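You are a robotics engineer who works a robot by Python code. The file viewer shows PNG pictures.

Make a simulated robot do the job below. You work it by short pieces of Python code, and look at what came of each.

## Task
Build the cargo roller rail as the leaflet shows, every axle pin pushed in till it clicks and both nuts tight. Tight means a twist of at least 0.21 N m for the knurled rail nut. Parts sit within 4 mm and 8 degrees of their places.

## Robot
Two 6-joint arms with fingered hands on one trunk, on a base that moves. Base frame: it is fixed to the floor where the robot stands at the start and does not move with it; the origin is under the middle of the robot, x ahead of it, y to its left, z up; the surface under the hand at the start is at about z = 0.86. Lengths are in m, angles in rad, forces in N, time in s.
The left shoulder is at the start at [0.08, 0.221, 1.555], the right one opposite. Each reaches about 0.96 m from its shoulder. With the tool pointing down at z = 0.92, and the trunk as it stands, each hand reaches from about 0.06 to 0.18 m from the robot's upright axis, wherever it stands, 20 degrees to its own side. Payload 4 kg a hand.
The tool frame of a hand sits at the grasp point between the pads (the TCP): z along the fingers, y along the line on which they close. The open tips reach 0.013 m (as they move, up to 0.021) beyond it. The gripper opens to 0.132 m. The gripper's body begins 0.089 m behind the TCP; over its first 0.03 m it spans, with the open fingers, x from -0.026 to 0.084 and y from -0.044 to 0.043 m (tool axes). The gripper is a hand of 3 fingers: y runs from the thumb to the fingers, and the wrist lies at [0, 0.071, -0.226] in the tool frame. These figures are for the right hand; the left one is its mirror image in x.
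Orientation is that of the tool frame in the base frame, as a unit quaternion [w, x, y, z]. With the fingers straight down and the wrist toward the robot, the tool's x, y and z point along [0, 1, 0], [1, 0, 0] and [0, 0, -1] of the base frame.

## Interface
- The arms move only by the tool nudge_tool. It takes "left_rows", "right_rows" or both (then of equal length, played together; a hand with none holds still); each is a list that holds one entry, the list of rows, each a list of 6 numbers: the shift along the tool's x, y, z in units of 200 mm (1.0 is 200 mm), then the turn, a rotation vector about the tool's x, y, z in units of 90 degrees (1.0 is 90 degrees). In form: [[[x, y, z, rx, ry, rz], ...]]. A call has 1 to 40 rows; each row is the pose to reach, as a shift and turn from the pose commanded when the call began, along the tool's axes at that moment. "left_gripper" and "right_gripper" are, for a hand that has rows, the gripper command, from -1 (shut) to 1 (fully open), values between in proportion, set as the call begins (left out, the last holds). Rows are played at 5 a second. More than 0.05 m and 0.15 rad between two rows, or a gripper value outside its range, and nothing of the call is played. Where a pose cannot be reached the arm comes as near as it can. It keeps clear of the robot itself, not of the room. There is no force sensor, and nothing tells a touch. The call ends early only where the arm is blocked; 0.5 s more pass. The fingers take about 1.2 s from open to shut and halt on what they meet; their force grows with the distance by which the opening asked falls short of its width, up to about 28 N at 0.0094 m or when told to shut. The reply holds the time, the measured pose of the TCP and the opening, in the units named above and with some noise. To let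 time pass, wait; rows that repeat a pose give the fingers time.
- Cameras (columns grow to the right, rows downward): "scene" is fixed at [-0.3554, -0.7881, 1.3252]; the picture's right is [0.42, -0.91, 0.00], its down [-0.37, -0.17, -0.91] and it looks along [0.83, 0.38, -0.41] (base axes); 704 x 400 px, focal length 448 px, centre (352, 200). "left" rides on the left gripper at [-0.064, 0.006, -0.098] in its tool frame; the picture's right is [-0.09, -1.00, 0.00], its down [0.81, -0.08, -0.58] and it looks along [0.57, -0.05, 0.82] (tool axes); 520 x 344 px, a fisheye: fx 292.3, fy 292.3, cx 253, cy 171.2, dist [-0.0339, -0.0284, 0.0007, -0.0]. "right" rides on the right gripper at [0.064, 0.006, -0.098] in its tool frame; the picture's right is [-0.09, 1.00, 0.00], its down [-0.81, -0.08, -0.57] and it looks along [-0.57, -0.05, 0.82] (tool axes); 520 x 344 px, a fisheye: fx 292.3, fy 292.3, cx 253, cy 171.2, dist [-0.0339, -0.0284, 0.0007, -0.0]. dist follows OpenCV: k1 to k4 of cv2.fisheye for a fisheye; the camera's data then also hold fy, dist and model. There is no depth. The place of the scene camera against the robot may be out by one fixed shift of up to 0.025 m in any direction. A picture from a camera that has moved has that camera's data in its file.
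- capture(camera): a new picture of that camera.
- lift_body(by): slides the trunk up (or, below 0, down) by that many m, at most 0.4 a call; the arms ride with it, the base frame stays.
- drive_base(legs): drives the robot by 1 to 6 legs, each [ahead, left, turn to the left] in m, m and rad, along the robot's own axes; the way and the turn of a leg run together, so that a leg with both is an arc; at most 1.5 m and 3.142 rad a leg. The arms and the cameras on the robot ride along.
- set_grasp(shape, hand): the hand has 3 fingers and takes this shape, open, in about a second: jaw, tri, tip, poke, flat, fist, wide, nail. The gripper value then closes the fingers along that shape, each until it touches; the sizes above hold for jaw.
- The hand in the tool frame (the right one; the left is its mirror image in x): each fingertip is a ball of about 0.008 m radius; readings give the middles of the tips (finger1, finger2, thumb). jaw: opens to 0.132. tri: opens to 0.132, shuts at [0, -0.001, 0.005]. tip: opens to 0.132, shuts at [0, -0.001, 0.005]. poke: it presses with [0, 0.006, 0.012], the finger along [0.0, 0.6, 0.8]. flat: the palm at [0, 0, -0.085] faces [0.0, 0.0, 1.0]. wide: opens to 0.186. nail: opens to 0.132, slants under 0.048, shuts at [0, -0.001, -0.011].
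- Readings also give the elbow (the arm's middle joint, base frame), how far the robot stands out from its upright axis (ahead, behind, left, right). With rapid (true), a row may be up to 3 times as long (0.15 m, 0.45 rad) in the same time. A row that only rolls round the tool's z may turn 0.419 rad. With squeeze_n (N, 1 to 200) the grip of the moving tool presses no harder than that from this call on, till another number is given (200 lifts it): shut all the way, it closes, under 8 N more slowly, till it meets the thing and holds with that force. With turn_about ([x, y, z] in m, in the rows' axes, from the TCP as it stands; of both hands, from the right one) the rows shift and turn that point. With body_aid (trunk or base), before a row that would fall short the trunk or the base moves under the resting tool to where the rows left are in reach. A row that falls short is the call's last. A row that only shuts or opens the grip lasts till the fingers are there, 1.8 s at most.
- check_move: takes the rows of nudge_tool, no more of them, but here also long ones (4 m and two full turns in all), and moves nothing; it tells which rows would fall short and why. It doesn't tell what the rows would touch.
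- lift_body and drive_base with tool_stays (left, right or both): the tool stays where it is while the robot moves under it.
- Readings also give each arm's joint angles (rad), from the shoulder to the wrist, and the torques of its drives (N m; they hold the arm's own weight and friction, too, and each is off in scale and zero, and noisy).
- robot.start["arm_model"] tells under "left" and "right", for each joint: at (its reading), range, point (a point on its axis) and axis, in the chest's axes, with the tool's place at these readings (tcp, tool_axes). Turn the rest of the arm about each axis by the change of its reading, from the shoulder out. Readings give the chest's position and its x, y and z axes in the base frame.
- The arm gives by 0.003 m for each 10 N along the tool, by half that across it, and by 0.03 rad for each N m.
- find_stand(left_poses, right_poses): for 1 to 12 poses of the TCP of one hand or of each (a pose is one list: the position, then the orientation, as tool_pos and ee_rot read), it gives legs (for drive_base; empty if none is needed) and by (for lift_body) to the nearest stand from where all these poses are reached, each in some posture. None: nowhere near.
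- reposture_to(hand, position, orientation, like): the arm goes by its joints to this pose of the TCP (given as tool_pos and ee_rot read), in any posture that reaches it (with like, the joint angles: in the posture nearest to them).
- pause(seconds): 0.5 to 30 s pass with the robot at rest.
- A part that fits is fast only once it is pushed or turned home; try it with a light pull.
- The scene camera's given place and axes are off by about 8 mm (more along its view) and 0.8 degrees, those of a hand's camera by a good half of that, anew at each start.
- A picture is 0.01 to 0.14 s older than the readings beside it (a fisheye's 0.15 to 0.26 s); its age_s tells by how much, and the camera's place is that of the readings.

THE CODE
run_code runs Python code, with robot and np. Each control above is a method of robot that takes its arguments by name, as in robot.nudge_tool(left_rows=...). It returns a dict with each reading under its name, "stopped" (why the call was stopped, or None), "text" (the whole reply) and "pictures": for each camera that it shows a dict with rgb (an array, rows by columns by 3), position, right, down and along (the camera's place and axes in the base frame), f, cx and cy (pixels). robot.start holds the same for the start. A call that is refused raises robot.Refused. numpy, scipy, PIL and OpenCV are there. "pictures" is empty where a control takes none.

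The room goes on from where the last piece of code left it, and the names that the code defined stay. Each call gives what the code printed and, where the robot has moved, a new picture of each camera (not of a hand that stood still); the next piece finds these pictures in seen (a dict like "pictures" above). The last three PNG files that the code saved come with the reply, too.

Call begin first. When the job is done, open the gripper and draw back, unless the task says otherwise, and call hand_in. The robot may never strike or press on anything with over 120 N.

Request:
begin()

```text
The code runs in /workdir/runs/start0.
clock: 0.0
left_tool_pos: [0.6013, 0.2192, 0.9411]
left_ee_rot: [0.0, 0.707, 0.707, 0.0]
left_grip_width: 0.132
left_shape: jaw
left_fingertips: [[-0.0123, 0.0739, 0.0055], [0.0122, 0.0738, 0.0056], [-0.0002, -0.0752, 0.0036]]
left_joint angles: [0.0, 0.682, 0.0, 0.644, 0.0, -2.023, 0.0]
left_joint torques: [0.03, 28.15, -0.64, 5.54, -0.02, -0.39, -0.13]
left_elbow: [0.3461, 0.2207, 1.2835]
right_tool_pos: [0.5684, -0.3981, 0.9419]
right_ee_rot: [0.0, 0.707, 0.707, 0.0]
right_grip_width: 0.132
right_shape: jaw
right_fingertips: [[0.0122, 0.0742, 0.0051], [-0.0115, 0.0736, 0.005], [0.0003, -0.0754, 0.0037]]
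right_joint angles: [0.311, 0.649, 0.0, 0.709, -0.218, -2.021, -0.337]
right_joint torques: [-0.34, 19.84, -1.12, 5.29, 0.07, -0.43, 0.19]
right_elbow: [0.3261, -0.2982, 1.2791]
trunk travel left (down, up): [-0.808, 0.032]
robot x, y, heading: [0.0029, 0.004, 0.002]
stands out: [0.727, 0.29, 0.292, 0.449]
chest position: [0.0057, -0.0017, 1.5552]
chest axes: [[1.0, 0.0, -0.0034], [0.0, 1.0, 0.0005], [0.0034, -0.0005, 1.0]]
at 0 s; pictures: scene, right, left
```

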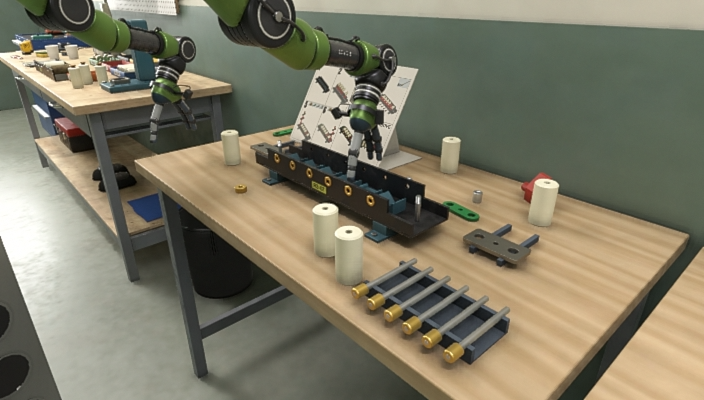

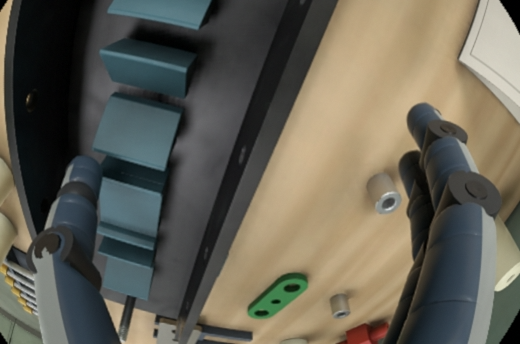

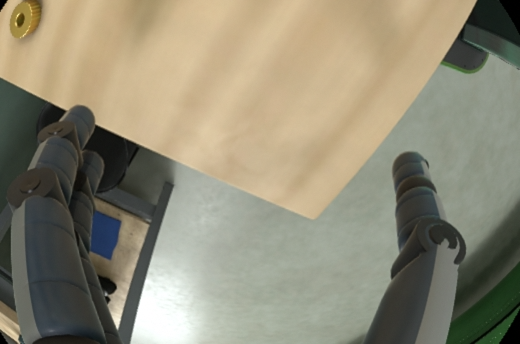

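```python
from PIL import Image
import cv2, os, json
print(robot.start.keys())
print(robot.start['arm_model'])
for k,p in robot.start['pictures'].items():
    print(k,{kk:vv for kk,vv in p.items() if kk!='rgb'})
im=robot.start['pictures']['scene']['rgb']
Image.fromarray(im).resize((1760,1000),Image.LANCZOS).save('a.png')
Image.fromarray(im[50:250,230:450]).resize((1320,1200),Image.LANCZOS).save('b.png')
```

```text
dict_keys(['stopped', 'text', 'clock', 'left_tool_pos', 'left_ee_rot', 'left_grip_width', 'left_shape', 'left_fingertips', 'left_joint angles', 'left_joint torques', 'left_elbow', 'right_tool_pos', 'right_ee_rot', 'right_grip_width', 'right_shape', 'right_fingertips', 'right_joint angles', 'right_joint torques', 'right_elbow', 'trunk travel left (down, up)', 'robot x, y, heading', 'stands out', 'chest position', 'chest axes', 'pictures', 'arm_model'])
{'left': {'at': [0.0, 0.68207, 0.0, 0.64368, 0.0, -2.02284, 0.0], 'range': [[-1.8675, 1.8675], [-1.15192, 2.16421], [0.0, 0.0], [0.03491, 2.56563], [-2.86234, 2.86234], [-2.00713, 2.00713], [-3.00197, 3.00197]], 'point': [[0.0743, 0.2216, 0.1039], [0.0747, 0.2216, 0.0003], [0.1459, 0.2215, -0.0868], [0.3415, 0.2215, -0.266], [0.4387, 0.2214, -0.329], [0.6645, 0.2214, -0.3846], [0.6197, 0.2214, -0.4385]], 'axis': [[-0.0034, 0.0005, 1.0], [0.0, -1.0, 0.0005], [0.0, 0.0, 0.0], [0.0, -1.0, 0.0005], [-0.971, 0.0001, 0.2392], [0.0, -1.0, 0.0004], [0.6393, 0.0003, 0.769]], 'slides': [False, False, False, False, False, False, False], 'tcp': [0.5948, 0.2213, -0.6106], 'tool_axes': [[0.0, 1.0, -0.0004], [1.0, 0.0, 0.0045], [0.0045, -0.0004, -1.0]]}, 'right': {'at': [0.30997, 0.64961, 0.0, 0.70878, -0.21886, -2.02092, -0.33755], 'range': [[-1.8675, 1.8675], [-1.15192, 2.16421], [0.0, 0.0], [0.03491, 2.56563], [-2.86234, 2.86234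], [-2.00713, 2.00713], [-3.00197, 3.00197]], 'point': [[0.0743, -0.22, 0.1041], [0.0747, -0.2201, 0.0005], [0.1398, -0.2409, -0.0888], [0.3204, -0.2986, -0.2743], [0.4149, -0.3289, -0.3341], [0.6316, -0.3982, -0.3823], [0.5869, -0.3983, -0.4362]], 'axis': [[0.0034, -0.0005, -1.0], [-0.3051, -0.9523, -0.0006], [0.0, 0.0, 0.0], [-0.3051, -0.9523, -0.0006], [0.9317, -0.2983, -0.2074], [-0.2549, -0.9435, 0.2119], [-0.6385, -0.0004, -0.7696]], 'slides': [False, False, False, False, False, False, False], 'tcp': [0.5621, -0.3983, -0.6083], 'tool_axes': [[0.0, 1.0, -0.0005], [1.0, 0.0, 0.0056], [0.0056, -0.0005, -1.0]]}}
scene {'position': array([-0.3554, -0.7881,  1.3252]), 'right': array([ 0.4191, -0.9079,  0.    ]), 'down': array([-0.3747, -0.1729, -0.9109]), 'along': array([ 0.827 ,  0.3817, -0.4127]), 'f': 448.5, 'cx': 352.0, 'cy': 200.0, 'age_s': 0.026}
right {'position': array([ 0.5755, -0.3358,  1.0409]), 'right': array([ 0.9957, -0.0928, -0.0018]), 'down': array([-0.0749, -0.8145,  0.5752]), 'along': array([-0.0549, -0.5727, -0.818 ]), 'f': 292.3, 'cx': 253.0, 'cy': 171.2, 'fy': 292.3, 'dist': array([-0.0339, -0.0284,  0.0007, -0.    ]), 'model': 'fisheye', 'age_s': 0.26}
left {'position': array([0.6085, 0.1567, 1.0391]), 'right': array([-0.9957, -0.0927,  0.0029]), 'down': array([-0.074 ,  0.8136,  0.5766]), 'along': array([-0.0559,  0.5739, -0.817 ]), 'f': 292.3, 'cx': 253.0, 'cy': 171.2, 'fy': 292.3, 'dist': array([-0.0339, -0.0284,  0.0007, -0.    ]), 'model': 'fisheye', 'age_s': 0.175}
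at 0 s; pictures: a.png, b.png
```

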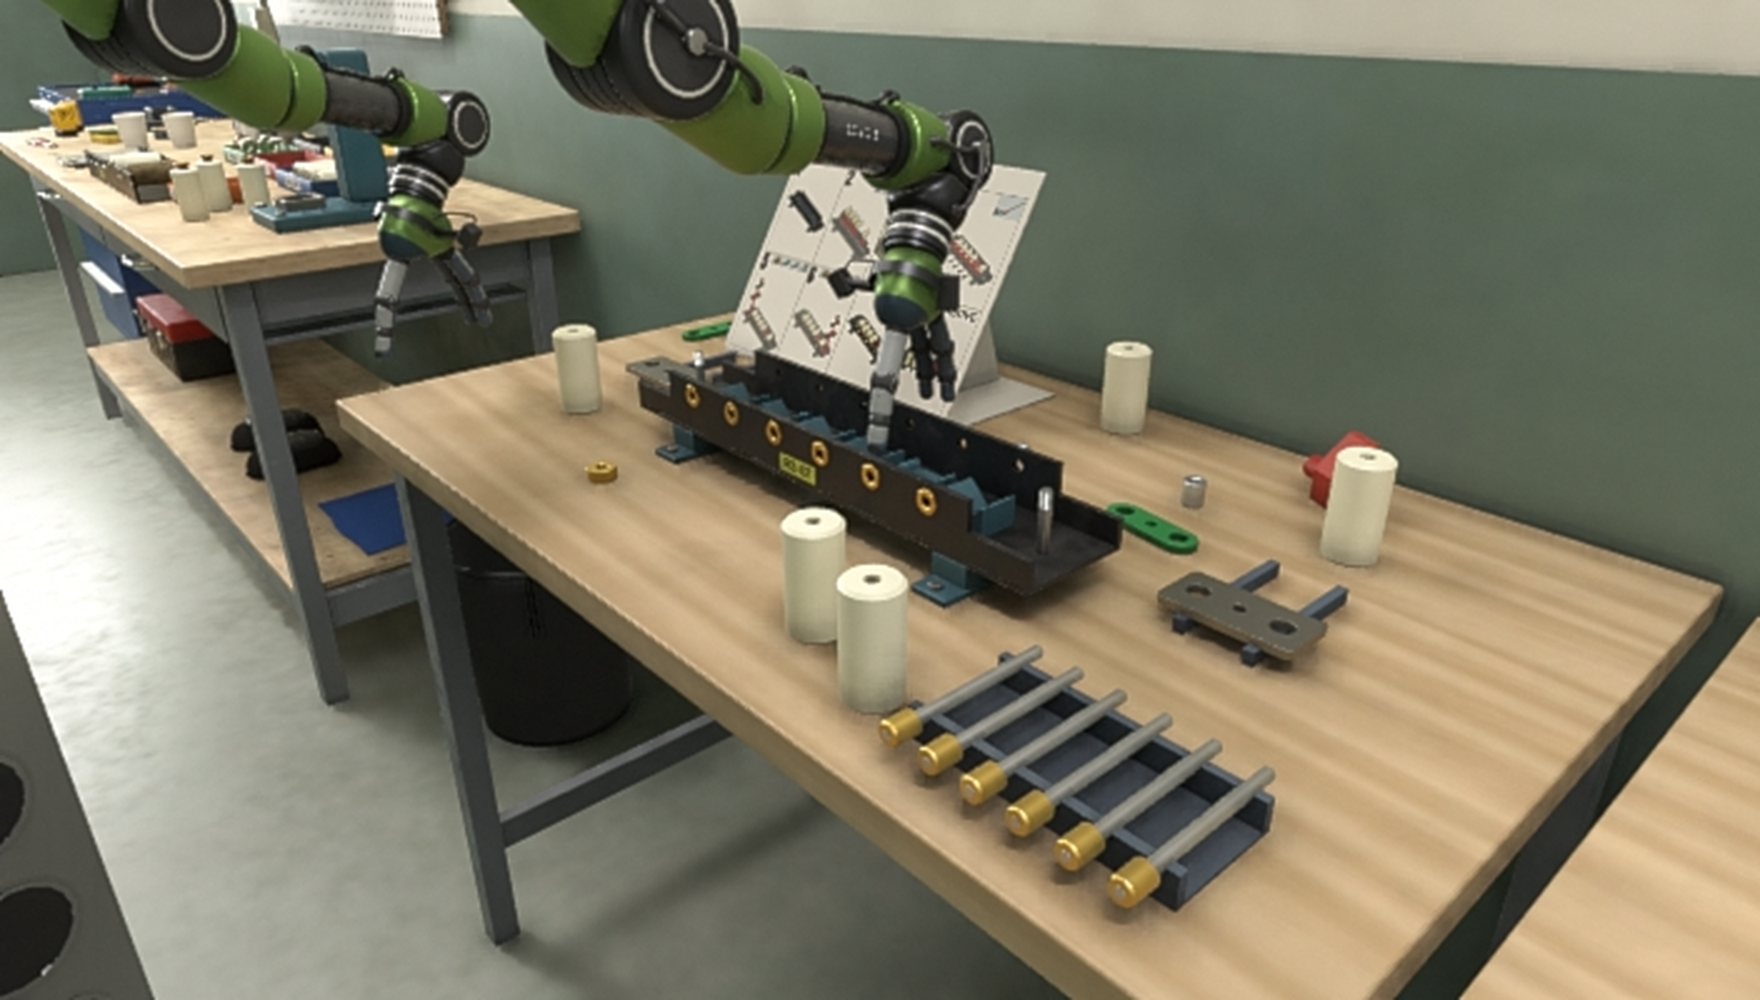

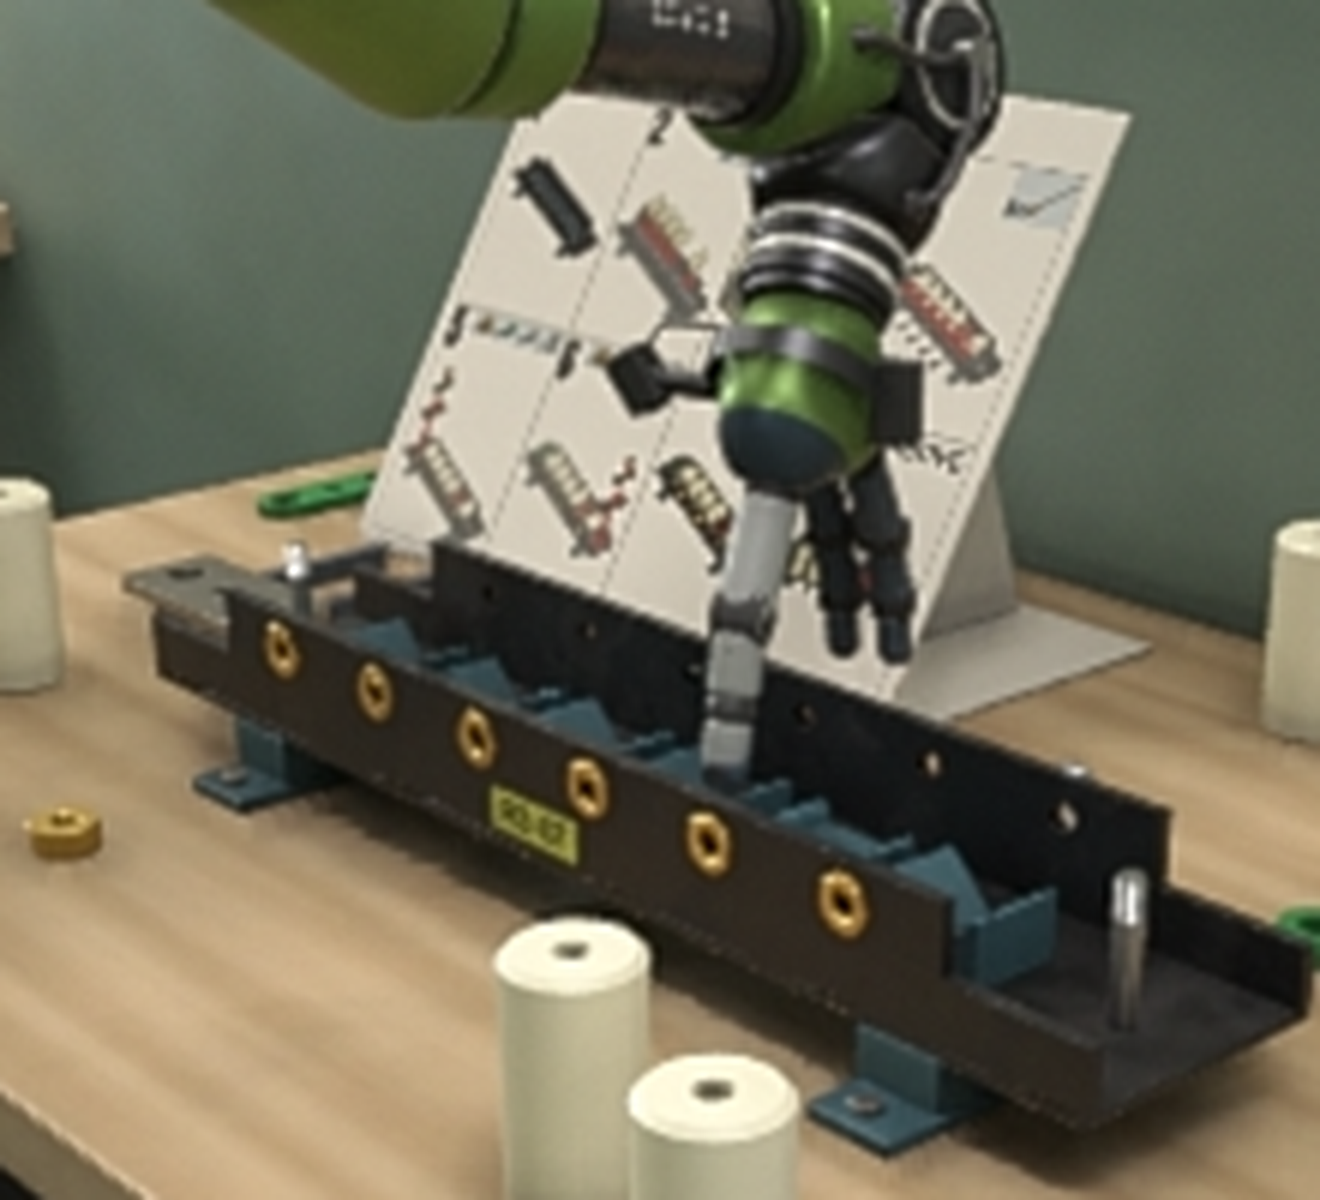

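```python
import time
lib = r'''
import numpy as np, cv2
from PIL import Image, ImageDraw
from scipy.spatial.transform import Rotation as Rot
np.set_printoptions(precision=4,suppress=True,linewidth=160)
def q2R(q): return Rot.from_quat([q[1],q[2],q[3],q[0]]).as_matrix()
def R2q(R):
    q=Rot.from_matrix(R).as_quat(); return [float(q[3]),float(q[0]),float(q[1]),float(q[2])]
def unit(v):
    v=np.array(v,float); return v/np.linalg.norm(v)
def rv(v): return Rot.from_rotvec(np.array(v,float)).as_matrix()
def Rz(d): return rv([0,0,np.radians(d)])
def Rx(d): return rv([np.radians(d),0,0])
def Ry(d): return rv([0,np.radians(d),0])
def camR(p):
    M=np.array([p['right'],p['down'],p['along']],float).T
    u,s,vt=np.linalg.svd(M); return u@vt
def proj(p,P):
    P=np.atleast_2d(np.array(P,float)); c=(P-p['position'])@camR(p)
    if p.get('model')=='fisheye':
        r=np.hypot(c[:,0],c[:,1])+1e-12; th=np.arctan2(r,c[:,2]); k=p['dist']
        td=th*(1+k[0]*th**2+k[1]*th**4+k[2]*th**6+k[3]*th**8)
        return np.stack([p['cx']+p['f']*td*c[:,0]/r,p['cy']+p['f']*td*c[:,1]/r],1)
    return np.stack([p['cx']+p['f']*c[:,0]/c[:,2],p['cy']+p['f']*c[:,1]/c[:,2]],1)
def ray(p,uv):
    x=(uv[0]-p['cx'])/p['f']; y=(uv[1]-p['cy'])/p['f']
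    if p.get('model')=='fisheye':
        td=np.hypot(x,y)+1e-12; k=p['dist']; th=td
        for i in range(30):
            f=th*(1+k[0]*th**2+k[1]*th**4+k[2]*th**6)-td
            df=1+3*k[0]*th**2+5*k[1]*th**4+7*k[2]*th**6
            th-=f/df
        d=np.array([np.sin(th)*x/td,np.sin(th)*y/td,np.cos(th)])
    else: d=unit([x,y,1])
    return camR(p)@d
def hit(p,uv,z):
    d=ray(p,uv); o=np.array(p['position']); return o+d*(z-o[2])/d[2]
def hitplane(p,uv,P0,n):
    d=ray(p,uv); o=np.array(p['position']); return o+d*np.dot(np.array(P0)-o,n)/np.dot(d,n)
def tri(obs):
    A=np.zeros((3,3)); b=np.zeros(3)
    for p,uv in obs:
        d=ray(p,uv); M=np.eye(3)-np.outer(d,d); A+=M; b+=M@p['position']
    X=np.linalg.solve(A,b)
    return X,[np.round(proj(p,X)[0]-np.array(uv),1) for p,uv in obs]
def zoom(p,box,s,name,grid=10,gamma=1.0,marks=None):
    im=p['rgb'] if isinstance(p,dict) else p
    x0,y0,x1,y1=[int(v) for v in box]
    x0=max(x0,0);y0=max(y0,0);x1=min(x1,im.shape[1]);y1=min(y1,im.shape[0])
    a=im[y0:y1,x0:x1].astype(float)
    a=(255*(a/255)**gamma).astype(np.uint8)
    I=Image.fromarray(a).resize((int((x1-x0)*s),int((y1-y0)*s)),Image.BICUBIC)
    d=ImageDraw.Draw(I)
    if grid:
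        for x in range((x0//grid+1)*grid,x1,grid):
            X=(x-x0+.5)*s; d.line([(X,0),(X,8)],fill=(255,255,0)); d.text((X+2,8),str(x),fill=(255,255,0))
            for y in range((y0//grid+1)*grid,y1,grid):
                Y=(y-y0+.5)*s; d.ellipse([X-1,Y-1,X+1,Y+1],fill=(0,255,255))
        for y in range((y0//grid+1)*grid,y1,grid):
            Y=(y-y0+.5)*s; d.line([(0,Y),(8,Y)],fill=(255,255,0)); d.text((10,Y-5),str(y),fill=(255,255,0))
    if marks is not None:
        for u,v in marks:
            X=(u-x0+.5)*s;Y=(v-y0+.5)*s
            d.ellipse([X-1.5,Y-1.5,X+1.5,Y+1.5],fill=(255,0,255))
    if name: I.save(name)
    return I
def ortho(p,O,ex,ey,xr,yr,res,name=None,grid=0.01,gamma=1.0):
    """picture of plane O+a*ex+b*ey; a to the right, b upward"""
    a=np.arange(xr[0],xr[1],res); b=np.arange(yr[1],yr[0],-res)
    A,B=np.meshgrid(a,b)
    P=np.array(O)+A.reshape(-1,1)*np.array(ex)+B.reshape(-1,1)*np.array(ey)
    uv=proj(p,P).astype(np.float32)
    c=(P-p['position'])@camR(p); uv[c[:,2]<0.3*np.linalg.norm(c,axis=1)]=-10
    out=cv2.remap(p['rgb'],uv[:,0].reshape(A.shape),uv[:,1].reshape(A.shape),cv2.INTER_CUBIC)
    out=(255*(out/255.)**gamma).astype(np.uint8)
    I=Image.fromarray(out); d=ImageDraw.Draw(I)
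    if grid:
        xs=np.arange(np.ceil(xr[0]/grid),xr[1]/grid)*grid; ys=np.arange(np.ceil(yr[0]/grid),yr[1]/grid)*grid
        for x in xs:
            X=(x-xr[0])/res; d.text((X+2,2),'%d'%round(x*1000),fill=(255,255,0)); d.line([(X,0),(X,8)],fill=(255,255,0))
            for y in ys:
                Y=(yr[1]-y)/res; d.ellipse([X-1,Y-1,X+1,Y+1],fill=(0,255,255))
        for y in ys:
            Y=(yr[1]-y)/res; d.text((10,Y-5),'%d'%round(y*1000),fill=(255,255,0)); d.line([(0,Y),(8,Y)],fill=(255,255,0))
    if name: I.save(name)
    return I
def mosaic(ims,name,cols=2):
    w=max(i.size[0] for i in ims); h=max(i.size[1] for i in ims); rows=(len(ims)+cols-1)//cols
    M=Image.new('RGB',(w*min(cols,len(ims)),h*rows))
    for k,i in enumerate(ims): M.paste(i,((k%cols)*w,(k//cols)*h))
    M.save(name)
'''
open('lib.py','w').write(lib); exec(lib)
S=robot.start['pictures']['scene']
for n,uv in dict(tab_fl=(135,161),tab_br=(689,235),leafL=(290,141),leafR=(378,167),r1=(232,162),r2=(326,252),r3=(349,280),r4=(450,170),r5=(540,222),nut=(241,190),green1=(462,212),green2=(284,132),sp=(477,200),plate=(497,250),red=(535,195),footL=(270,182),footR=(377,238),pin1=(360,300),pin6=(453,365)).items():
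    print(n,hit(S,uv,0.86))
```

```text
tab_fl [0.5609 0.3782 0.86  ]
tab_br [ 0.7145 -1.09    0.86  ]
leafL [0.9446 0.0538 0.86  ]
leafR [ 0.8274 -0.3281  0.86  ]
r1 [0.6799 0.0984 0.86  ]
r2 [ 0.3261 -0.4162  0.86  ]
r3 [ 0.2572 -0.4994  0.86  ]
r4 [ 0.8926 -0.5303  0.86  ]
r5 [ 0.6458 -0.7956  0.86  ]
nut [ 0.5121 -0.0645  0.86  ]
green1 [ 0.6236 -0.6237  0.86  ]
green2 [1.0344 0.1363 0.86  ]
sp [ 0.7085 -0.643   0.86  ]
plate [ 0.4775 -0.7258  0.86  ]
red [ 0.8028 -0.7728  0.86  ]
footL [ 0.5913 -0.1021  0.86  ]
footR [ 0.422  -0.4876  0.86  ]
pin1 [ 0.2119 -0.5411  0.86  ]
pin6 [ 0.132  -0.7174  0.86  ]
at 0 s; pictures: none, as the robot has not moved
```

```python
lib2 = r'''
AM=robot.start['arm_model']
ST={'last':robot.start}
CMD={h:[np.array(robot.start[h+'_tool_pos'],float),q2R(robot.start[h+'_ee_rot'])] for h in ('left','right')}
def meas(h,r=None):
    r=r or ST['last']; return np.array(r[h+'_tool_pos'],float),q2R(r[h+'_ee_rot'])
def upd(r):
    if 'left_tool_pos' in r: ST['last']=r
    return r
def fk(h,q,full=False):
    m=AM[h]; R=np.eye(3); t=np.zeros(3); pts=[]; axs=[]
    for i in range(7):
        a=np.array(m['axis'][i],float); p=np.array(m['point'][i],float)
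        pts.append(R@p+t); axs.append(R@a)
        if np.linalg.norm(a)<.5: continue
        Ri=rv(unit(a)*(q[i]-m['at'][i])); ti=p-Ri@p
        t=R@ti+t; R=R@Ri
    T=np.array(m['tool_axes'],float).T; u,s,vt=np.linalg.svd(T); T=u@vt
    if full: return R@np.array(m['tcp'])+t,R@T,np.array(pts),np.array(axs)
    return R@np.array(m['tcp'])+t,R@T
def chest(r=None):
    r=r or ST['last']; M=np.array(r['chest axes'],float).T; u,s,vt=np.linalg.svd(M)
    return np.array(r['chest position'],float),u@vt
JI=[0,1,3,4,5,6]
def ik(h,P,R,q0=None,ch=None,lim=True,it=80):
    cp,cR=ch or chest(); Pc=cR.T@(np.array(P)-cp); Rc=cR.T@R
    q=np.array(q0 if q0 is not None else ST['last'][h+'_joint angles'],float); rg=np.array(AM[h]['range'])
    for k in range(it):
        p,Rr,pts,axs=fk(h,q,True)
        e=np.r_[Pc-p,0.3*Rot.from_matrix(Rc@Rr.T).as_rotvec()]
        if np.linalg.norm(e)<1e-5: break
        J=np.array([np.r_[np.cross(axs[i],p-pts[i]),0.3*axs[i]] for i in JI]).T
        dq=J.T@np.linalg.solve(J@J.T+1e-4*np.eye(6),e); m=np.abs(dq).max()
        if m>.3: dq*=.3/m
        q[JI]+=dq
        if lim: q=np.clip(q,rg[:,0],rg[:,1])
    return q,np.linalg.norm(e)
def margin(h,q):
    rg=np.array(AM[h]['range']); return np.minimum(q-rg[:,0],rg[:,1]-q)[JI].min()
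def mkrows(h,way,step=0.03,astep=0.12,start=None):
    P0,R0=start or CMD[h]; Pa,Ra=P0,R0; rows=[]; poses=[]
    for w in way:
        Pb=np.array(w[0],float); Rb=w[1] if w[1] is not None else Ra
        st=w[2] if len(w)>2 else step
        dv=Rot.from_matrix(Ra.T@Rb).as_rotvec()
        n=max(1,int(np.ceil(np.linalg.norm(Pb-Pa)/st-1e-6)),int(np.ceil(np.linalg.norm(dv)/astep-1e-6)))
        for k in range(1,n+1):
            poses.append((Pa+(Pb-Pa)*k/n,Ra@rv(dv*k/n)))
        Pa,Ra=Pb,Rb
    return poses
def torow(base,pose):
    P0,R0=base; P,R=pose
    return [float(v) for v in np.r_[R0.T@(P-P0)/0.2,Rot.from_matrix(R0.T@R).as_rotvec()/(np.pi/2)]]
def play(h,poses,grip=None,quiet=False,**kw):
    i=0
    while i<len(poses):
        ch=[]
        for p in poses[i:i+40]:
            if ch and np.linalg.norm(Rot.from_matrix(CMD[h][1].T@p[1]).as_rotvec())>2.8: break
            ch.append(p)
        a={h+'_rows':[[torow(CMD[h],p) for p in ch]]}
        if grip is not None and i==0: a[h+'_gripper']=float(grip)
        a.update(kw)
        r=upd(robot.nudge_tool(**a)); i+=len(ch)
        CMD[h]=[ch[-1][0].copy(),ch[-1][1].copy()]
        if r['stopped']:
            print('STOPPED',r['stopped']); print(r['text'][:600]); CMD[h]=list(meas(h)); ST['stopped']=True
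            raise RuntimeError('stopped')
    if not quiet: rep(h)
    return r
def rep(h):
    P,R=meas(h); r=ST['last']
    print(h,'t%.0f'%r['clock'],'P',P,'err mm',np.round(1000*(P-CMD[h][0]),1),'deg',np.round(np.degrees(Rot.from_matrix(R@CMD[h][1].T).as_rotvec()),1),'w',r[h+'_grip_width'],'q',np.round(r[h+'_joint angles'],2)[JI])
def go(h,P,R=None,grip=None,step=0.03,astep=0.12,**kw):
    return play(h,mkrows(h,[(P,R)],step,astep),grip,**kw)
def path(h,way,grip=None,step=0.03,astep=0.12,**kw):
    return play(h,mkrows(h,way,step,astep),grip,**kw)
def hold(h,grip=None,n=1,**kw):
    return play(h,[tuple(CMD[h])]*n,grip,**kw)
def chk(h,way,step=0.05,astep=0.15,verbose=False):
    q=np.array(ST['last'][h+'_joint angles'],float); worst=0; mm=9; jump=0
    for P,R in mkrows(h,way,step,astep):
        q2,e=ik(h,P,R,q); jump=max(jump,np.abs(q2-q).max()); q=q2; worst=max(worst,e); mm=min(mm,margin(h,q))
        if verbose: print(P,np.round(q[JI],2),round(e,4))
    print('chk',h,'err %.4f margin %.2f jump %.2f'%(worst,mm,jump),'q',np.round(q[JI],2))
    return worst<0.003
def cap(c):
    r=upd(robot.capture(camera=c)); return r['pictures'][c]
def sync(h,n=1):
    CMD[h]=list(meas(h))
'''
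open('lib2.py','w').write(lib2); exec(lib2)
for i in range(4):
    r=robot.pause(seconds=0.5); print(r['right_tool_pos'],r['right_ee_rot'],r['right_joint angles'],r['right_joint torques'],r['chest position'],r['robot x, y, heading'])
r=robot.capture(camera='right'); print(r.keys()); print(r['text']); print({k:v for k,v in r['pictures']['right'].items() if k!='rgb'})
upd(robot.pause(seconds=0.5))
for h in ('left','right'):
    p,R=fk(h,ST['last'][h+'_joint angles']); cp,cR=chest(); print(cR@p+cp, meas(h)[0])
```

```text
[0.5686, -0.3983, 0.9416] [-0.001, 0.707, 0.707, 0.0] [0.311, 0.653, 0.0, 0.702, -0.218, -2.018, -0.337] [0.45, 19.76, -1.71, 5.14, 0.26, -0.48, 0.22] [0.0057, -0.0017, 1.5552] [0.0029, 0.004, 0.002]
[0.5687, -0.3984, 0.9416] [-0.001, 0.707, 0.707, 0.0] [0.311, 0.653, 0.0, 0.702, -0.218, -2.018, -0.337] [-0.3, 18.61, -0.88, 6.18, 0.02, -0.56, 0.17] [0.0058, -0.0018, 1.5552] [0.0029, 0.004, 0.002]
[0.5687, -0.3983, 0.9415] [-0.001, 0.707, 0.707, 0.0] [0.311, 0.653, 0.0, 0.702, -0.218, -2.018, -0.337] [0.05, 19.18, -1.01, 5.84, 0.11, -0.52, 0.11] [0.0058, -0.0018, 1.5552] [0.0029, 0.004, 0.002]
[0.5687, -0.3983, 0.9415] [-0.001, 0.707, 0.707, 0.0] [0.311, 0.653, 0.0, 0.702, -0.218, -2.018, -0.337] [0.11, 19.76, -0.95, 5.43, 0.19, -0.57, 0.27] [0.0058, -0.0018, 1.5552] [0.0029, 0.004, 0.002]
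dict_keys(['stopped', 'text', 'taken', 'pictures'])
taken
{'position': array([ 0.5759, -0.3361,  1.0405]), 'right': array([ 0.9957, -0.0929, -0.0031]), 'down': array([-0.0742, -0.8148,  0.5749]), 'along': array([-0.0559, -0.5722, -0.8182]), 'f': 292.3, 'cx': 253.0, 'cy': 171.2, 'fy': 292.3, 'dist': array([-0.0339, -0.0284,  0.0007, -0.    ]), 'model': 'fisheye', 'age_s': 0.259}
[0.5979 0.22   0.9422] [0.6009 0.2188 0.9408]
[ 0.5661 -0.4003  0.9445] [ 0.5687 -0.3984  0.9415]
at 3 s; pictures: scene
```

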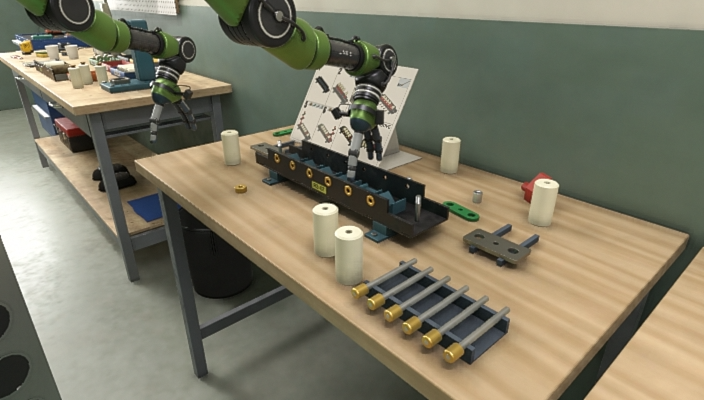

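```python
R0=np.array([[0,1,0],[1,0,0],[0,0,-1.]]).T
for h in ('left','right'): CMD[h][1]=R0.copy()
P=CMD['right'][0]
w=[(P+[0,0,.05],Ry(-8)@R0),(P+[0,0,.18],Ry(-30)@R0)]
chk('right',w,verbose=True)
path('right',w)
P=CMD['left'][0]
w=[(P+[0,0,.05],Ry(-8)@R0),(P+[0,0,.18],Ry(-30)@R0)]
chk('left',w)
path('left',w)
```

```text
[ 0.5684 -0.3981  0.9919] [ 0.32  0.5   1.14 -0.2  -2.01 -0.39] 0.0585
[ 0.5684 -0.3981  1.0352] [ 0.34  0.41  1.41 -0.18 -2.01 -0.42] 0.0835
[ 0.5684 -0.3981  1.0786] [ 0.36  0.36  1.62 -0.14 -2.01 -0.43] 0.0982
[ 0.5684 -0.3981  1.1219] [ 0.38  0.33  1.8  -0.09 -2.01 -0.43] 0.1064
chk right err 0.1064 margin 0.00 jump 0.44 q [ 0.38  0.33  1.8  -0.09 -2.01 -0.43]
right t3 P [ 0.5697 -0.3997  0.9431] err mm [   1.3   -1.6 -178.8] deg [ 0.1 30.1  0. ] w 0.132 q [ 0.31  0.65  0.7  -0.22 -2.02 -0.34]
chk left err 0.1139 margin 0.00 jump 0.47 q [-0.    0.32  1.81  0.   -2.01  0.  ]
left t4 P [0.6021 0.2189 0.9411] err mm [   0.8   -0.3 -180. ] deg [ 0.2 30.2  0. ] w 0.132 q [ 0.    0.69  0.63  0.   -2.02  0.  ]
at 4 s; pictures: scene
```

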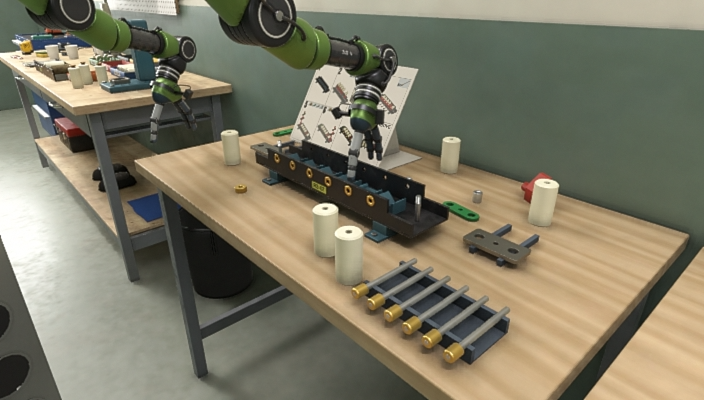

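```python
print(ST['last']['text'])
for h in ('left','right'): sync(h)
def iks(h,P,R,ch=None,n=12,seed=0):
    rng=np.random.default_rng(seed); sols=[]
    for k in range(n):
        q0=np.array([0,0.3,0,1.2,rng.uniform(-2.5,2.5),rng.uniform(-1.8,1.8),rng.uniform(-2.8,2.8)])
        q,e=ik(h,P,R,q0,ch,it=50)
        if e<1e-3 and not any(np.abs(q-s).max()<.05 for s in sols): sols.append(q)
    return sols
for P in ([0.45,-0.22,0.9],[0.6,-0.22,0.9],[0.45,-0.22,1.05]):
    print(P)
    for yaw in range(-180,180,30):
        s=iks('right',P,Rz(yaw)@R0,n=8)
        print(yaw,[np.round(q[JI],2) for q in s])
```

```text
clock: 3.6
left_tool_pos: [0.6021, 0.2189, 0.9411]
left_ee_rot: [-0.002, 0.707, 0.707, 0.0]
left_grip_width: 0.132
left_shape: jaw
left_fingertips: [[-0.0123, 0.0739, 0.0055], [0.0122, 0.0738, 0.0056], [-0.0002, -0.0752, 0.0036]]
left_joint angles: [0.0, 0.689, 0.0, 0.634, 0.0, -2.019, 0.0]
left_joint torques: [0.45, 27.93, -0.29, 5.82, 0.01, -0.28, -0.15]
left_elbow: [0.3489, 0.2205, 1.2879]
left hand out of reach, approached as far as the arm can: row 1 (row 1: joint 5 at its end (1 is at the shoulder); short by 0.025 m and 0.07 rad)
right_tool_pos: [0.5698, -0.3998, 0.9433]
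right_ee_rot: [-0.001, 0.707, 0.707, 0.0]
right_grip_width: 0.132
right_shape: jaw
right_fingertips: [[0.0122, 0.0742, 0.0051], [-0.0115, 0.0736, 0.005], [0.0003, -0.0754, 0.0037]]
right_joint angles: [0.311, 0.654, 0.0, 0.702, -0.218, -2.019, -0.337]
right_joint torques: [0.2, 18.89, -0.7, 6.04, 0.14, -0.49, 0.15]
right_elbow: [0.325, -0.2973, 1.2804]
left joints allow a turn about the tool's z of: [2.967, -2.967]
trunk travel left (down, up): [-0.808, 0.032]
robot x, y, heading: [0.0029, 0.004, 0.002]
stands out: [0.729, 0.29, 0.292, 0.449]
chest position: [0.0059, -0.0018, 1.5552]
chest axes: [[1.0, 0.0, -0.0035], [0.0, 1.0, 0.0005], [0.0035, -0.0005, 1.0]]
[0.45, -0.22, 0.9]
-180 []
-150 [array([ 0.11, -0.18,  1.7 ,  0.47, -0.98,  2.35]), array([ 0.11, -0.18,  1.7 , -2.67,  0.98, -0.79])]
-120 [array([ 0.18, -0.1 ,  1.63,  0.67, -1.32,  1.81]), array([ 0.18, -0.1 ,  1.63, -2.47,  1.32, -1.33])]
-90 [array([ 0.18, -0.01,  1.53,  0.69, -1.65,  1.4 ]), array([ 0.18, -0.01,  1.53, -2.45,  1.65, -1.74])]
-60 [array([ 0.15,  0.09,  1.42,  0.57, -1.93,  0.99]), array([ 0.15,  0.09,  1.42, -2.57,  1.93, -2.15])]
-30 []
0 []
30 []
60 [array([-0.15,  0.09,  1.42, -0.56, -1.93, -0.98]), array([-0.15,  0.09,  1.42,  2.58,  1.93,  2.16])]
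90 [array([-0.19, -0.  ,  1.52, -0.69, -1.66, -1.39]), array([-0.19, -0.  ,  1.52,  2.46,  1.66,  1.75])]
120 [array([-0.19, -0.1 ,  1.63, -0.68, -1.32, -1.8 ]), array([-0.19, -0.1 ,  1.63,  2.47,  1.32,  1.34])]
150 [array([-0.12, -0.18,  1.7 , -0.48, -0.99, -2.34]), array([-0.12, -0.18,  1.7 ,  2.66,  0.99,  0.8 ])]
[0.6, -0.22, 0.9]
-180 []
-150 [array([ 0.07,  0.23,  1.23,  0.47, -0.92,  2.36]), array([ 0.07,  0.23,  1.23, -2.67,  0.92, -0.78])]
-120 [array([ 0.12,  0.32,  1.11,  0.69, -1.21,  1.79]), array([ 0.12,  0.32,  1.11, -2.46,  1.21, -1.35])]
-90 [array([ 0.13,  0.45,  0.91,  0.69, -1.49,  1.34]), array([ 0.13,  0.45,  0.91, -2.45,  1.49, -1.81])]
-60 [array([ 0.11,  0.61,  0.64,  0.55, -1.69,  0.88]), array([ 0.11,  0.61,  0.64, -2.59,  1.69, -2.26])]
-30 []
0 []
30 []
60 [array([-0.11,  0.61,  0.64, -0.55, -1.69, -0.88]), array([-0.11,  0.61,  0.64,  2.59,  1.69,  2.27])]
90 [array([-0.14,  0.45,  0.91, -0.69, -1.5 , -1.33]), array([-0.14,  0.45,  0.91,  2.45,  1.5 ,  1.81])]
120 [array([-0.13,  0.32,  1.1 , -0.69, -1.21, -1.79]), array([-0.13,  0.32,  1.1 ,  2.45,  1.21,  1.36])]
150 [array([-0.08,  0.23,  1.23, -0.48, -0.92, -2.35]), array([-0.08,  0.23,  1.23,  2.66,  0.92,  0.79])]
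[0.45, -0.22, 1.05]
-180 []
-150 [array([ 0.11, -0.15,  2.12, -2.75,  1.39, -0.59]), array([ 0.11, -0.15,  2.12,  0.4 , -1.39,  2.55])]
-120 [array([ 0.18, -0.08,  2.04,  0.65, -1.66,  2.08]), array([ 0.18, -0.08,  2.04, -2.49,  1.66, -1.06])]
-90 [array([ 0.18,  0.02,  1.94,  0.76, -1.98,  1.69]), array([ 0.18,  0.02,  1.94, -2.38,  1.98, -1.45])]
-60 []
-30 []
0 []
30 []
60 []
90 [array([-0.19,  0.02,  1.94, -0.76, -1.99, -1.69]), array([-0.19,  0.02,  1.94,  2.38,  1.99,  1.45])]
120 [array([-0.19, -0.07,  2.04, -0.66, -1.67, -2.08]), array([-0.19, -0.07,  2.04,  2.49,  1.67,  1.07])]
150 [array([-0.12, -0.15,  2.12, -0.4 , -1.39, -2.54]), array([-0.12, -0.15,  2.12,  2.74,  1.39,  0.6 ])]
at 4 s; pictures: none, as the robot has not moved
```

```python
lib3=r'''
def play(h,poses,grip=None,quiet=False,check=True,**kw):
    if check:
        q=np.array(ST['last'][h+'_joint angles'],float)
        for k,(P,R) in enumerate(poses):
            q2,e=ik(h,P,R,q)
            if e>0.006 or np.abs(q2-q).max()>0.6: raise RuntimeError('plan infeasible at %d/%d e=%.4f q=%s'%(k,len(poses),e,np.round(q2[JI],2)))
            q=q2
    i=0
    while i<len(poses):
        ch=[]
        for p in poses[i:i+40]:
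            if ch and np.linalg.norm(Rot.from_matrix(CMD[h][1].T@p[1]).as_rotvec())>2.8: break
            ch.append(p)
        a={h+'_rows':[[torow(CMD[h],p) for p in ch]]}
        if grip is not None and i==0: a[h+'_gripper']=float(grip)
        a.update(kw)
        r=upd(robot.nudge_tool(**a)); i+=len(ch)
        CMD[h]=[ch[-1][0].copy(),ch[-1][1].copy()]
        ex=extra(r)
        if ex: print('NOTE',ex)
        if r['stopped'] or 'out of reach' in r['text'] or 'short by' in r['text']:
            print('STOPPED',r['stopped']); rep(h); CMD[h]=list(meas(h))
            raise RuntimeError('stopped')
    if not quiet: rep(h)
    return r
KN=('clock','left_','right_','trunk travel','robot x','stands out','chest ','left joints allow','right joints allow')
def extra(r): return [l for l in r['text'].split('\n') if l and not l.startswith(KN)]
def fkw(h,q):
    p,R=fk(h,q); cp,cR=chest(); return cR@p+cp,cR@R
def jpath(h,qt,n=None):
    q0=np.array(ST['last'][h+'_joint angles'],float); qt=np.array(qt,float)
    if len(qt)==6: qt=np.insert(qt,2,0)
    p0,Ra=fkw(h,q0); dP=CMD[h][0]-p0; dR=Ra.T@CMD[h][1]
    n=n or 4
    while True:
        ps=[fkw(h,q0+(qt-q0)*k/n) for k in range(n+1)]; ps=[(p+dP,R@dR) for p,R in ps]
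        if all(np.linalg.norm(a[0]-b[0])<.04 and np.linalg.norm(Rot.from_matrix(a[1].T@b[1]).as_rotvec())<.13 for a,b in zip(ps,ps[1:])): return ps[1:]
        n+=1
def cap(c):
    return robot.capture(camera=c)['pictures'][c]
'''
open('lib3.py','w').write(lib3); exec(lib3)
ps=jpath('right',[0.31,0.2,1.7,-0.218,-1.85,-0.337])
for P,R in ps: print(P,P+R@[0,-.075,.012],P+R@[0,.075,.012],R[:,2])
```

```text
[ 0.5834 -0.4042  0.9482] [ 0.5102 -0.4052  0.928 ] [ 0.6593 -0.404   0.9446] [ 0.1112 -0.0333 -0.9932]
[ 0.5937 -0.4074  0.9587] [ 0.5233 -0.4098  0.9304] [ 0.6695 -0.4067  0.9636] [ 0.2224 -0.0674 -0.9726]
[ 0.6004 -0.4095  0.9747] [ 0.5335 -0.4134  0.9388] [ 0.6751 -0.408   0.9881] [ 0.3306 -0.1003 -0.9384]
[ 0.6031 -0.4102  0.996 ] [ 0.5407 -0.416   0.953 ] [ 0.6758 -0.4076  1.0176] [ 0.4342 -0.1315 -0.8912]
[ 0.6016 -0.4096  1.0224] [ 0.5445 -0.4174  0.973 ] [ 0.6715 -0.4056  1.0519] [ 0.5318 -0.1606 -0.8315]
[ 0.5958 -0.4075  1.0536] [ 0.5446 -0.4177  0.9984] [ 0.6619 -0.4018  1.0905] [ 0.6221 -0.1872 -0.7603]
at 4 s; pictures: none, as the robot has not moved
```

```python
r=upd(robot.lift_body(by=0.03)); print(extra(r),r['right_tool_pos'],r['chest position'])
for h in ('left','right'): sync(h)
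play('right',jpath('right',[0.31,0.15,1.8,-0.218,-1.8,-0.337]))
play('left',jpath('left',[0.0,0.15,1.8,0,-1.8,0]))
print(ST['last']['text'])
```

```text
[] [0.5705, -0.3995, 0.9733] [0.0064, -0.0012, 1.5839]
right t7 P [ 0.5938 -0.4069  1.1038] err mm [-2.1 -0.5 -1.1] deg [0.1 0.  0. ] w 0.132 q [ 0.31  0.15  1.8  -0.22 -1.8  -0.34]
left t10 P [0.6284 0.2219 1.1081] err mm [-3.7  1.2  1.4] deg [-0.   0.1 -0.3] w 0.132 q [ 0.    0.14  1.81  0.   -1.8  -0.  ]
clock: 9.8
left_tool_pos: [0.6284, 0.2219, 1.1081]
left_ee_rot: [0.29, 0.646, 0.644, 0.29]
left_grip_width: 0.132
left_shape: jaw
left_fingertips: [[-0.0123, 0.0739, 0.0055], [0.0122, 0.0738, 0.0056], [-0.0002, -0.0752, 0.0036]]
left_joint angles: [0.002, 0.145, 0.0, 1.808, 0.0, -1.803, -0.002]
left_joint torques: [0.31, 16.88, -0.53, 7.58, 0.05, 0.13, -0.15]
left_elbow: [0.1715, 0.2207, 1.2193]
right_tool_pos: [0.5926, -0.4075, 1.1057]
right_ee_rot: [0.352, 0.632, 0.667, 0.18]
right_grip_width: 0.132
right_shape: jaw
right_fingertips: [[0.0122, 0.0742, 0.0051], [-0.0115, 0.0736, 0.005], [0.0003, -0.0754, 0.0037]]
right_joint angles: [0.311, 0.147, 0.0, 1.803, -0.216, -1.792, -0.337]
right_joint torques: [-0.15, 12.53, -1.54, 6.3, 0.04, 0.37, 0.23]
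right_elbow: [0.1678, -0.2481, 1.2211]
left joints allow a turn about the tool's z of: [2.967, -2.967]
trunk travel left (down, up): [-0.838, 0.002]
robot x, y, heading: [0.0029, 0.004, 0.002]
stands out: [0.692, 0.29, 0.292, 0.43]
chest position: [0.0034, -0.0004, 1.5848]
chest axes: [[1.0, 0.0, -0.0023], [0.0, 1.0, 0.0003], [0.0023, -0.0003, 1.0]]
at 10 s; pictures: scene, right, left
```

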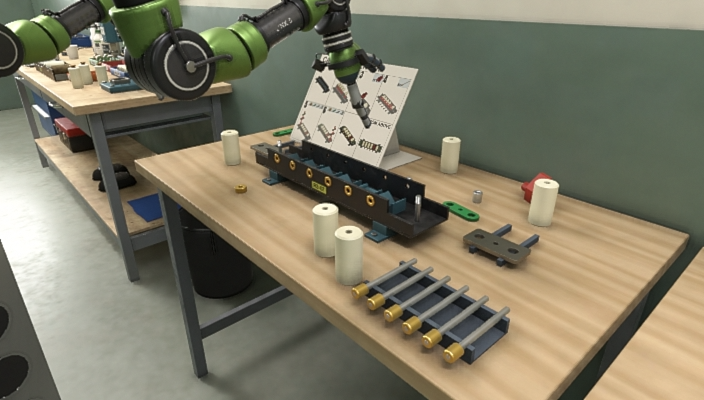

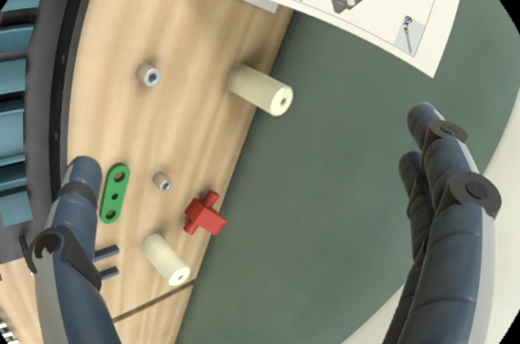

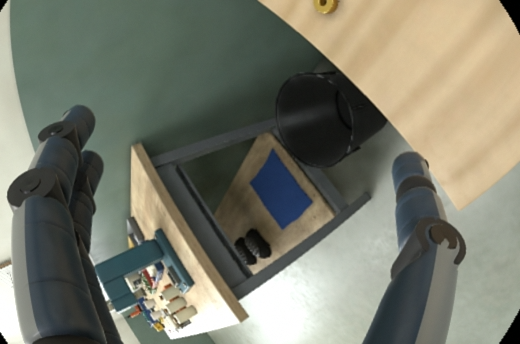

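```python
lib4=r'''
def camloc(h):
    p=robot.start['pictures'][h]; P,R=np.array(robot.start[h+'_tool_pos']),q2R(robot.start[h+'_ee_rot'])
    return R.T@(p['position']-P),R.T@camR(p)
CL={h:camloc(h) for h in ('left','right')}
def tool4cam(h,C,target,roll=0,up=(0,0,1)):
    a=unit(np.array(target)-C); r=unit(np.cross(a,up)); d=np.cross(a,r)
    Rc=np.array([r,d,a]).T@Rz(roll); R=Rc@CL[h][1].T
    return np.array(C)-R@CL[h][0],R
def iks(h,P,R,ch=None,n=12,seed=0):
    rng=np.random.default_rng(seed); sols=[]
    for k in range(n):
        q0=np.array([0,0.3,0,1.2,rng.uniform(-2.5,2.5),rng.uniform(-1.8,1.8),rng.uniform(-2.8,2.8)])
        q,e=ik(h,P,R,q0,ch,it=50)
        if e<1e-3 and not any(np.abs(q-s).max()<.05 for s in sols): sols.append(q)
    return sols
'''
open('lib4.py','w').write(lib4); exec(lib4)
print(CL)
print(tri([(seen['scene'],(418,69)),(seen['right'],(433,77))]))
TH=-23.6; Rt=Rz(TH); ex,ey=Rt[:,0],Rt[:,1]
L=np.array([0.93,-0.15,0.98])
C=L-ex*0.24+[0,0,0.12]
for roll in (0,-45,45,-90,90):
    P,R=tool4cam('right',C,L,roll)
    print(roll,P,R[:,2],[np.round(q[JI],2) for q in iks('right',P,R,n=8)])
```

```text
{'left': (array([-0.0625,  0.0072, -0.098 ]), array([[-0.0927,  0.8136,  0.5739],
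       [-0.9957, -0.074 , -0.0559],
       [-0.003 , -0.5766,  0.817 ]])), 'right': (array([ 0.0623,  0.0071, -0.099 ]), array([[-0.0928, -0.8145, -0.5726],
       [ 0.9957, -0.0749, -0.0549],
       [ 0.0018, -0.5753,  0.818 ]]))}
(array([ 0.8437, -0.4295,  1.1374]), [array([-0.2,  4.5]), array([9.2, 4.5])])
0 [ 0.8088 -0.0958  1.0527] [ 0.9054 -0.3976  0.1487] []
-45 [ 0.8092 -0.092   1.0505] [ 1.      0.0056 -0.0008] [array([-0.15,  0.51,  0.64,  1.37, -0.36, -0.61]), array([-0.15,  0.51,  0.64, -1.78,  0.36,  2.53])]
45 [ 0.8067 -0.0996  1.0519] [ 0.6732 -0.7394 -0.0031] []
-90 [ 0.8078 -0.0904  1.0467] [ 0.9015  0.2339 -0.3642] [array([-0.13,  0.54,  0.87,  0.23, -0.94, -0.1 ])]
90 [ 0.8042 -0.1012  1.0486] [ 0.4394 -0.8197 -0.3674] []
at 10 s; pictures: none, as the robot has not moved
```

```python
L=np.array([0.92,-0.19,1.0])
C=L-ex*0.31+[0,0,0.13]
P,R=tool4cam('right',C,L,-60)
q,e=ik('right',P,R); print(P,q,e)
ps=jpath('right',q)
for p,r_ in ps[::2]: print(p,p+r_@[0,-.075,.012],p+r_@[0,.075,.012])
```

```text
[ 0.7377 -0.1044  1.0865] [-0.1239  0.1896  0.      1.2966  0.5591 -0.6617 -0.0086] 5.173587827201982e-07
[ 0.6219 -0.3793  1.0989] [ 0.5814 -0.3916  1.0358] [ 0.6804 -0.3705  1.1466]
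[ 0.6658 -0.3213  1.0907] [ 0.6356 -0.3294  1.0215] [ 0.7162 -0.3138  1.147 ]
[ 0.6988 -0.2623  1.087 ] [ 0.6782 -0.2624  1.0139] [ 0.7411 -0.2604  1.15  ]
[ 0.7216 -0.207   1.0862] [ 0.7093 -0.1964  1.012 ] [ 0.7565 -0.2143  1.1533]
[ 0.7357 -0.1589  1.0863] [ 0.7305 -0.1363  1.014 ] [ 0.7641 -0.1776  1.1542]
[ 0.7426 -0.1201  1.0848] [ 0.7435 -0.0856  1.0172] [ 0.7653 -0.1512  1.1503]
at 10 s; pictures: none, as the robot has not moved
```

```python
play('right',ps); upd(robot.pause(seconds=0.5))
p1=cap('right'); zoom(p1,(0,0,520,344),3,'a.png',grid=20)
```

```text
right t14 P [ 0.741  -0.103   1.0842] err mm [-2.7  1.5  1.5] deg [ 0.1 -0.2 -0.1] w 0.132 q [-0.12  0.18  1.31  0.56 -0.67 -0.01]
at 14 s; pictures: scene, right, a.png
```

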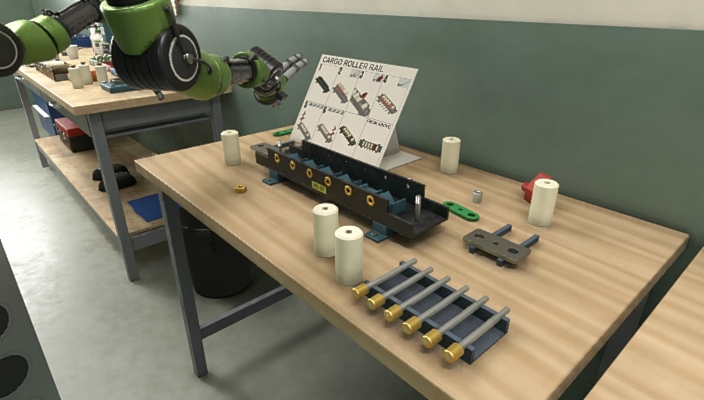

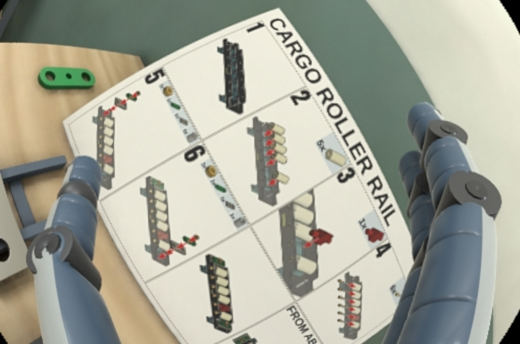

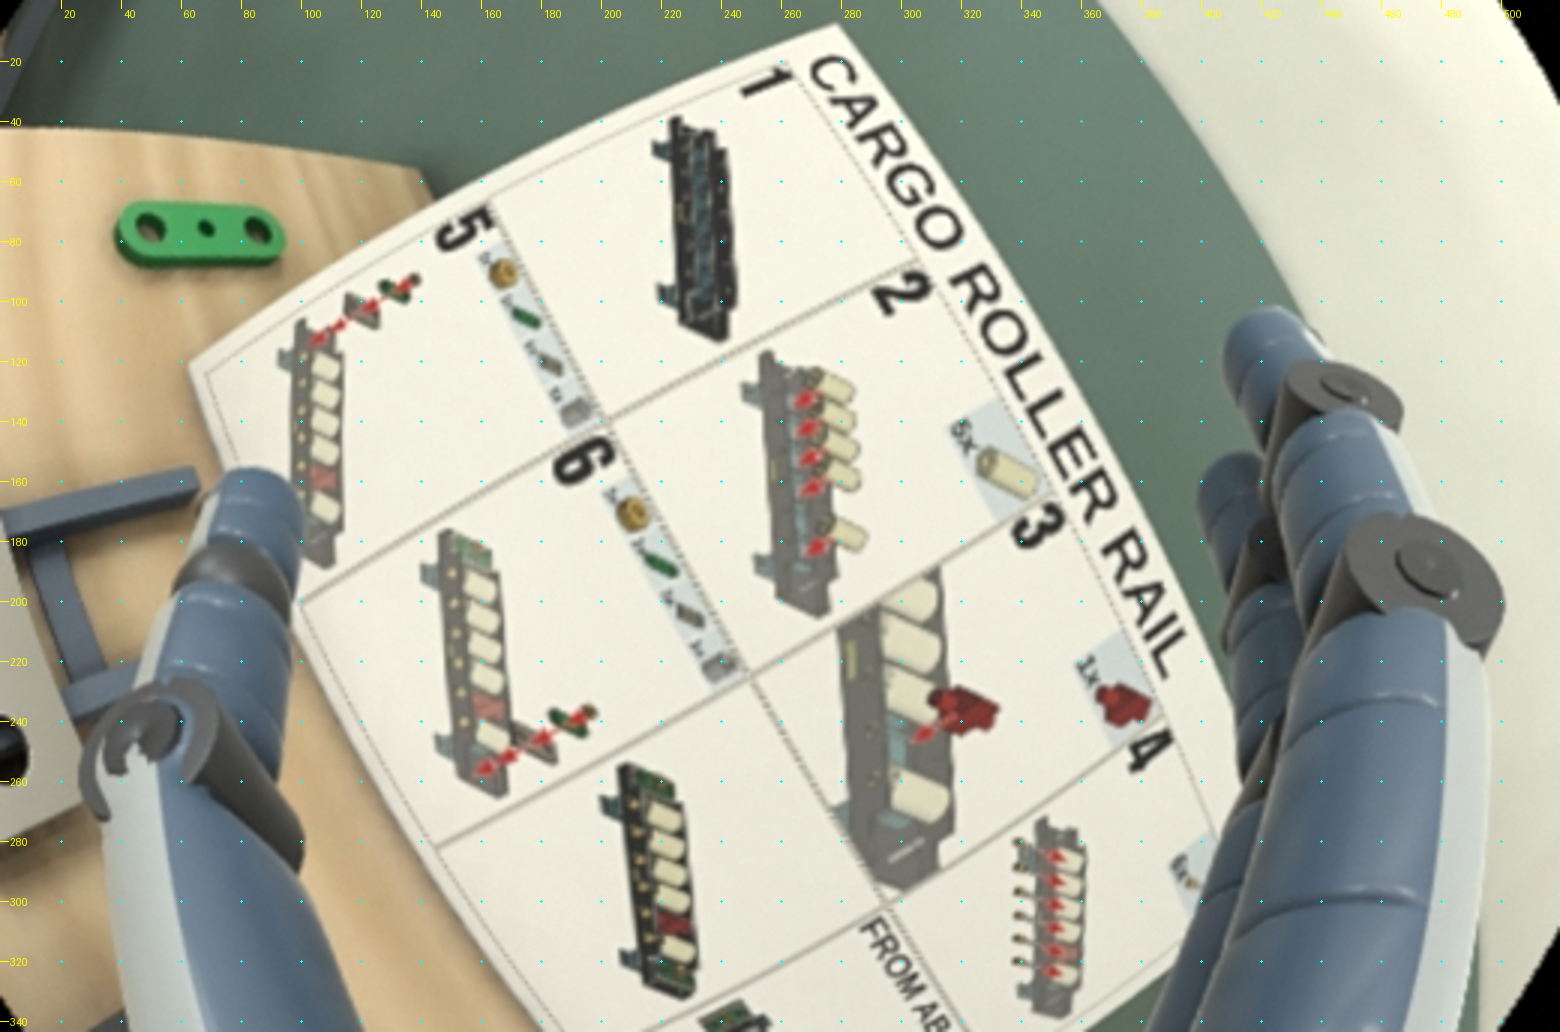

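```python
L=np.array([0.88,-0.28,0.99])
C=L-ex*0.30+[0,0,0.13]
P,R=tool4cam('right',C,L,-60)
go('right',P,R); upd(robot.pause(seconds=0.5))
p2=cap('right'); zoom(p2,(0,0,520,344),3,'a.png',grid=20)
```

```text
right t16 P [ 0.7032 -0.1973  1.0764] err mm [-3.2  0.9  1.2] deg [-0.1 -0.2 -0. ] w 0.132 q [ 0.09  0.08  1.42  0.73 -0.8  -0.25]
at 16 s; pictures: scene, right, a.png
```

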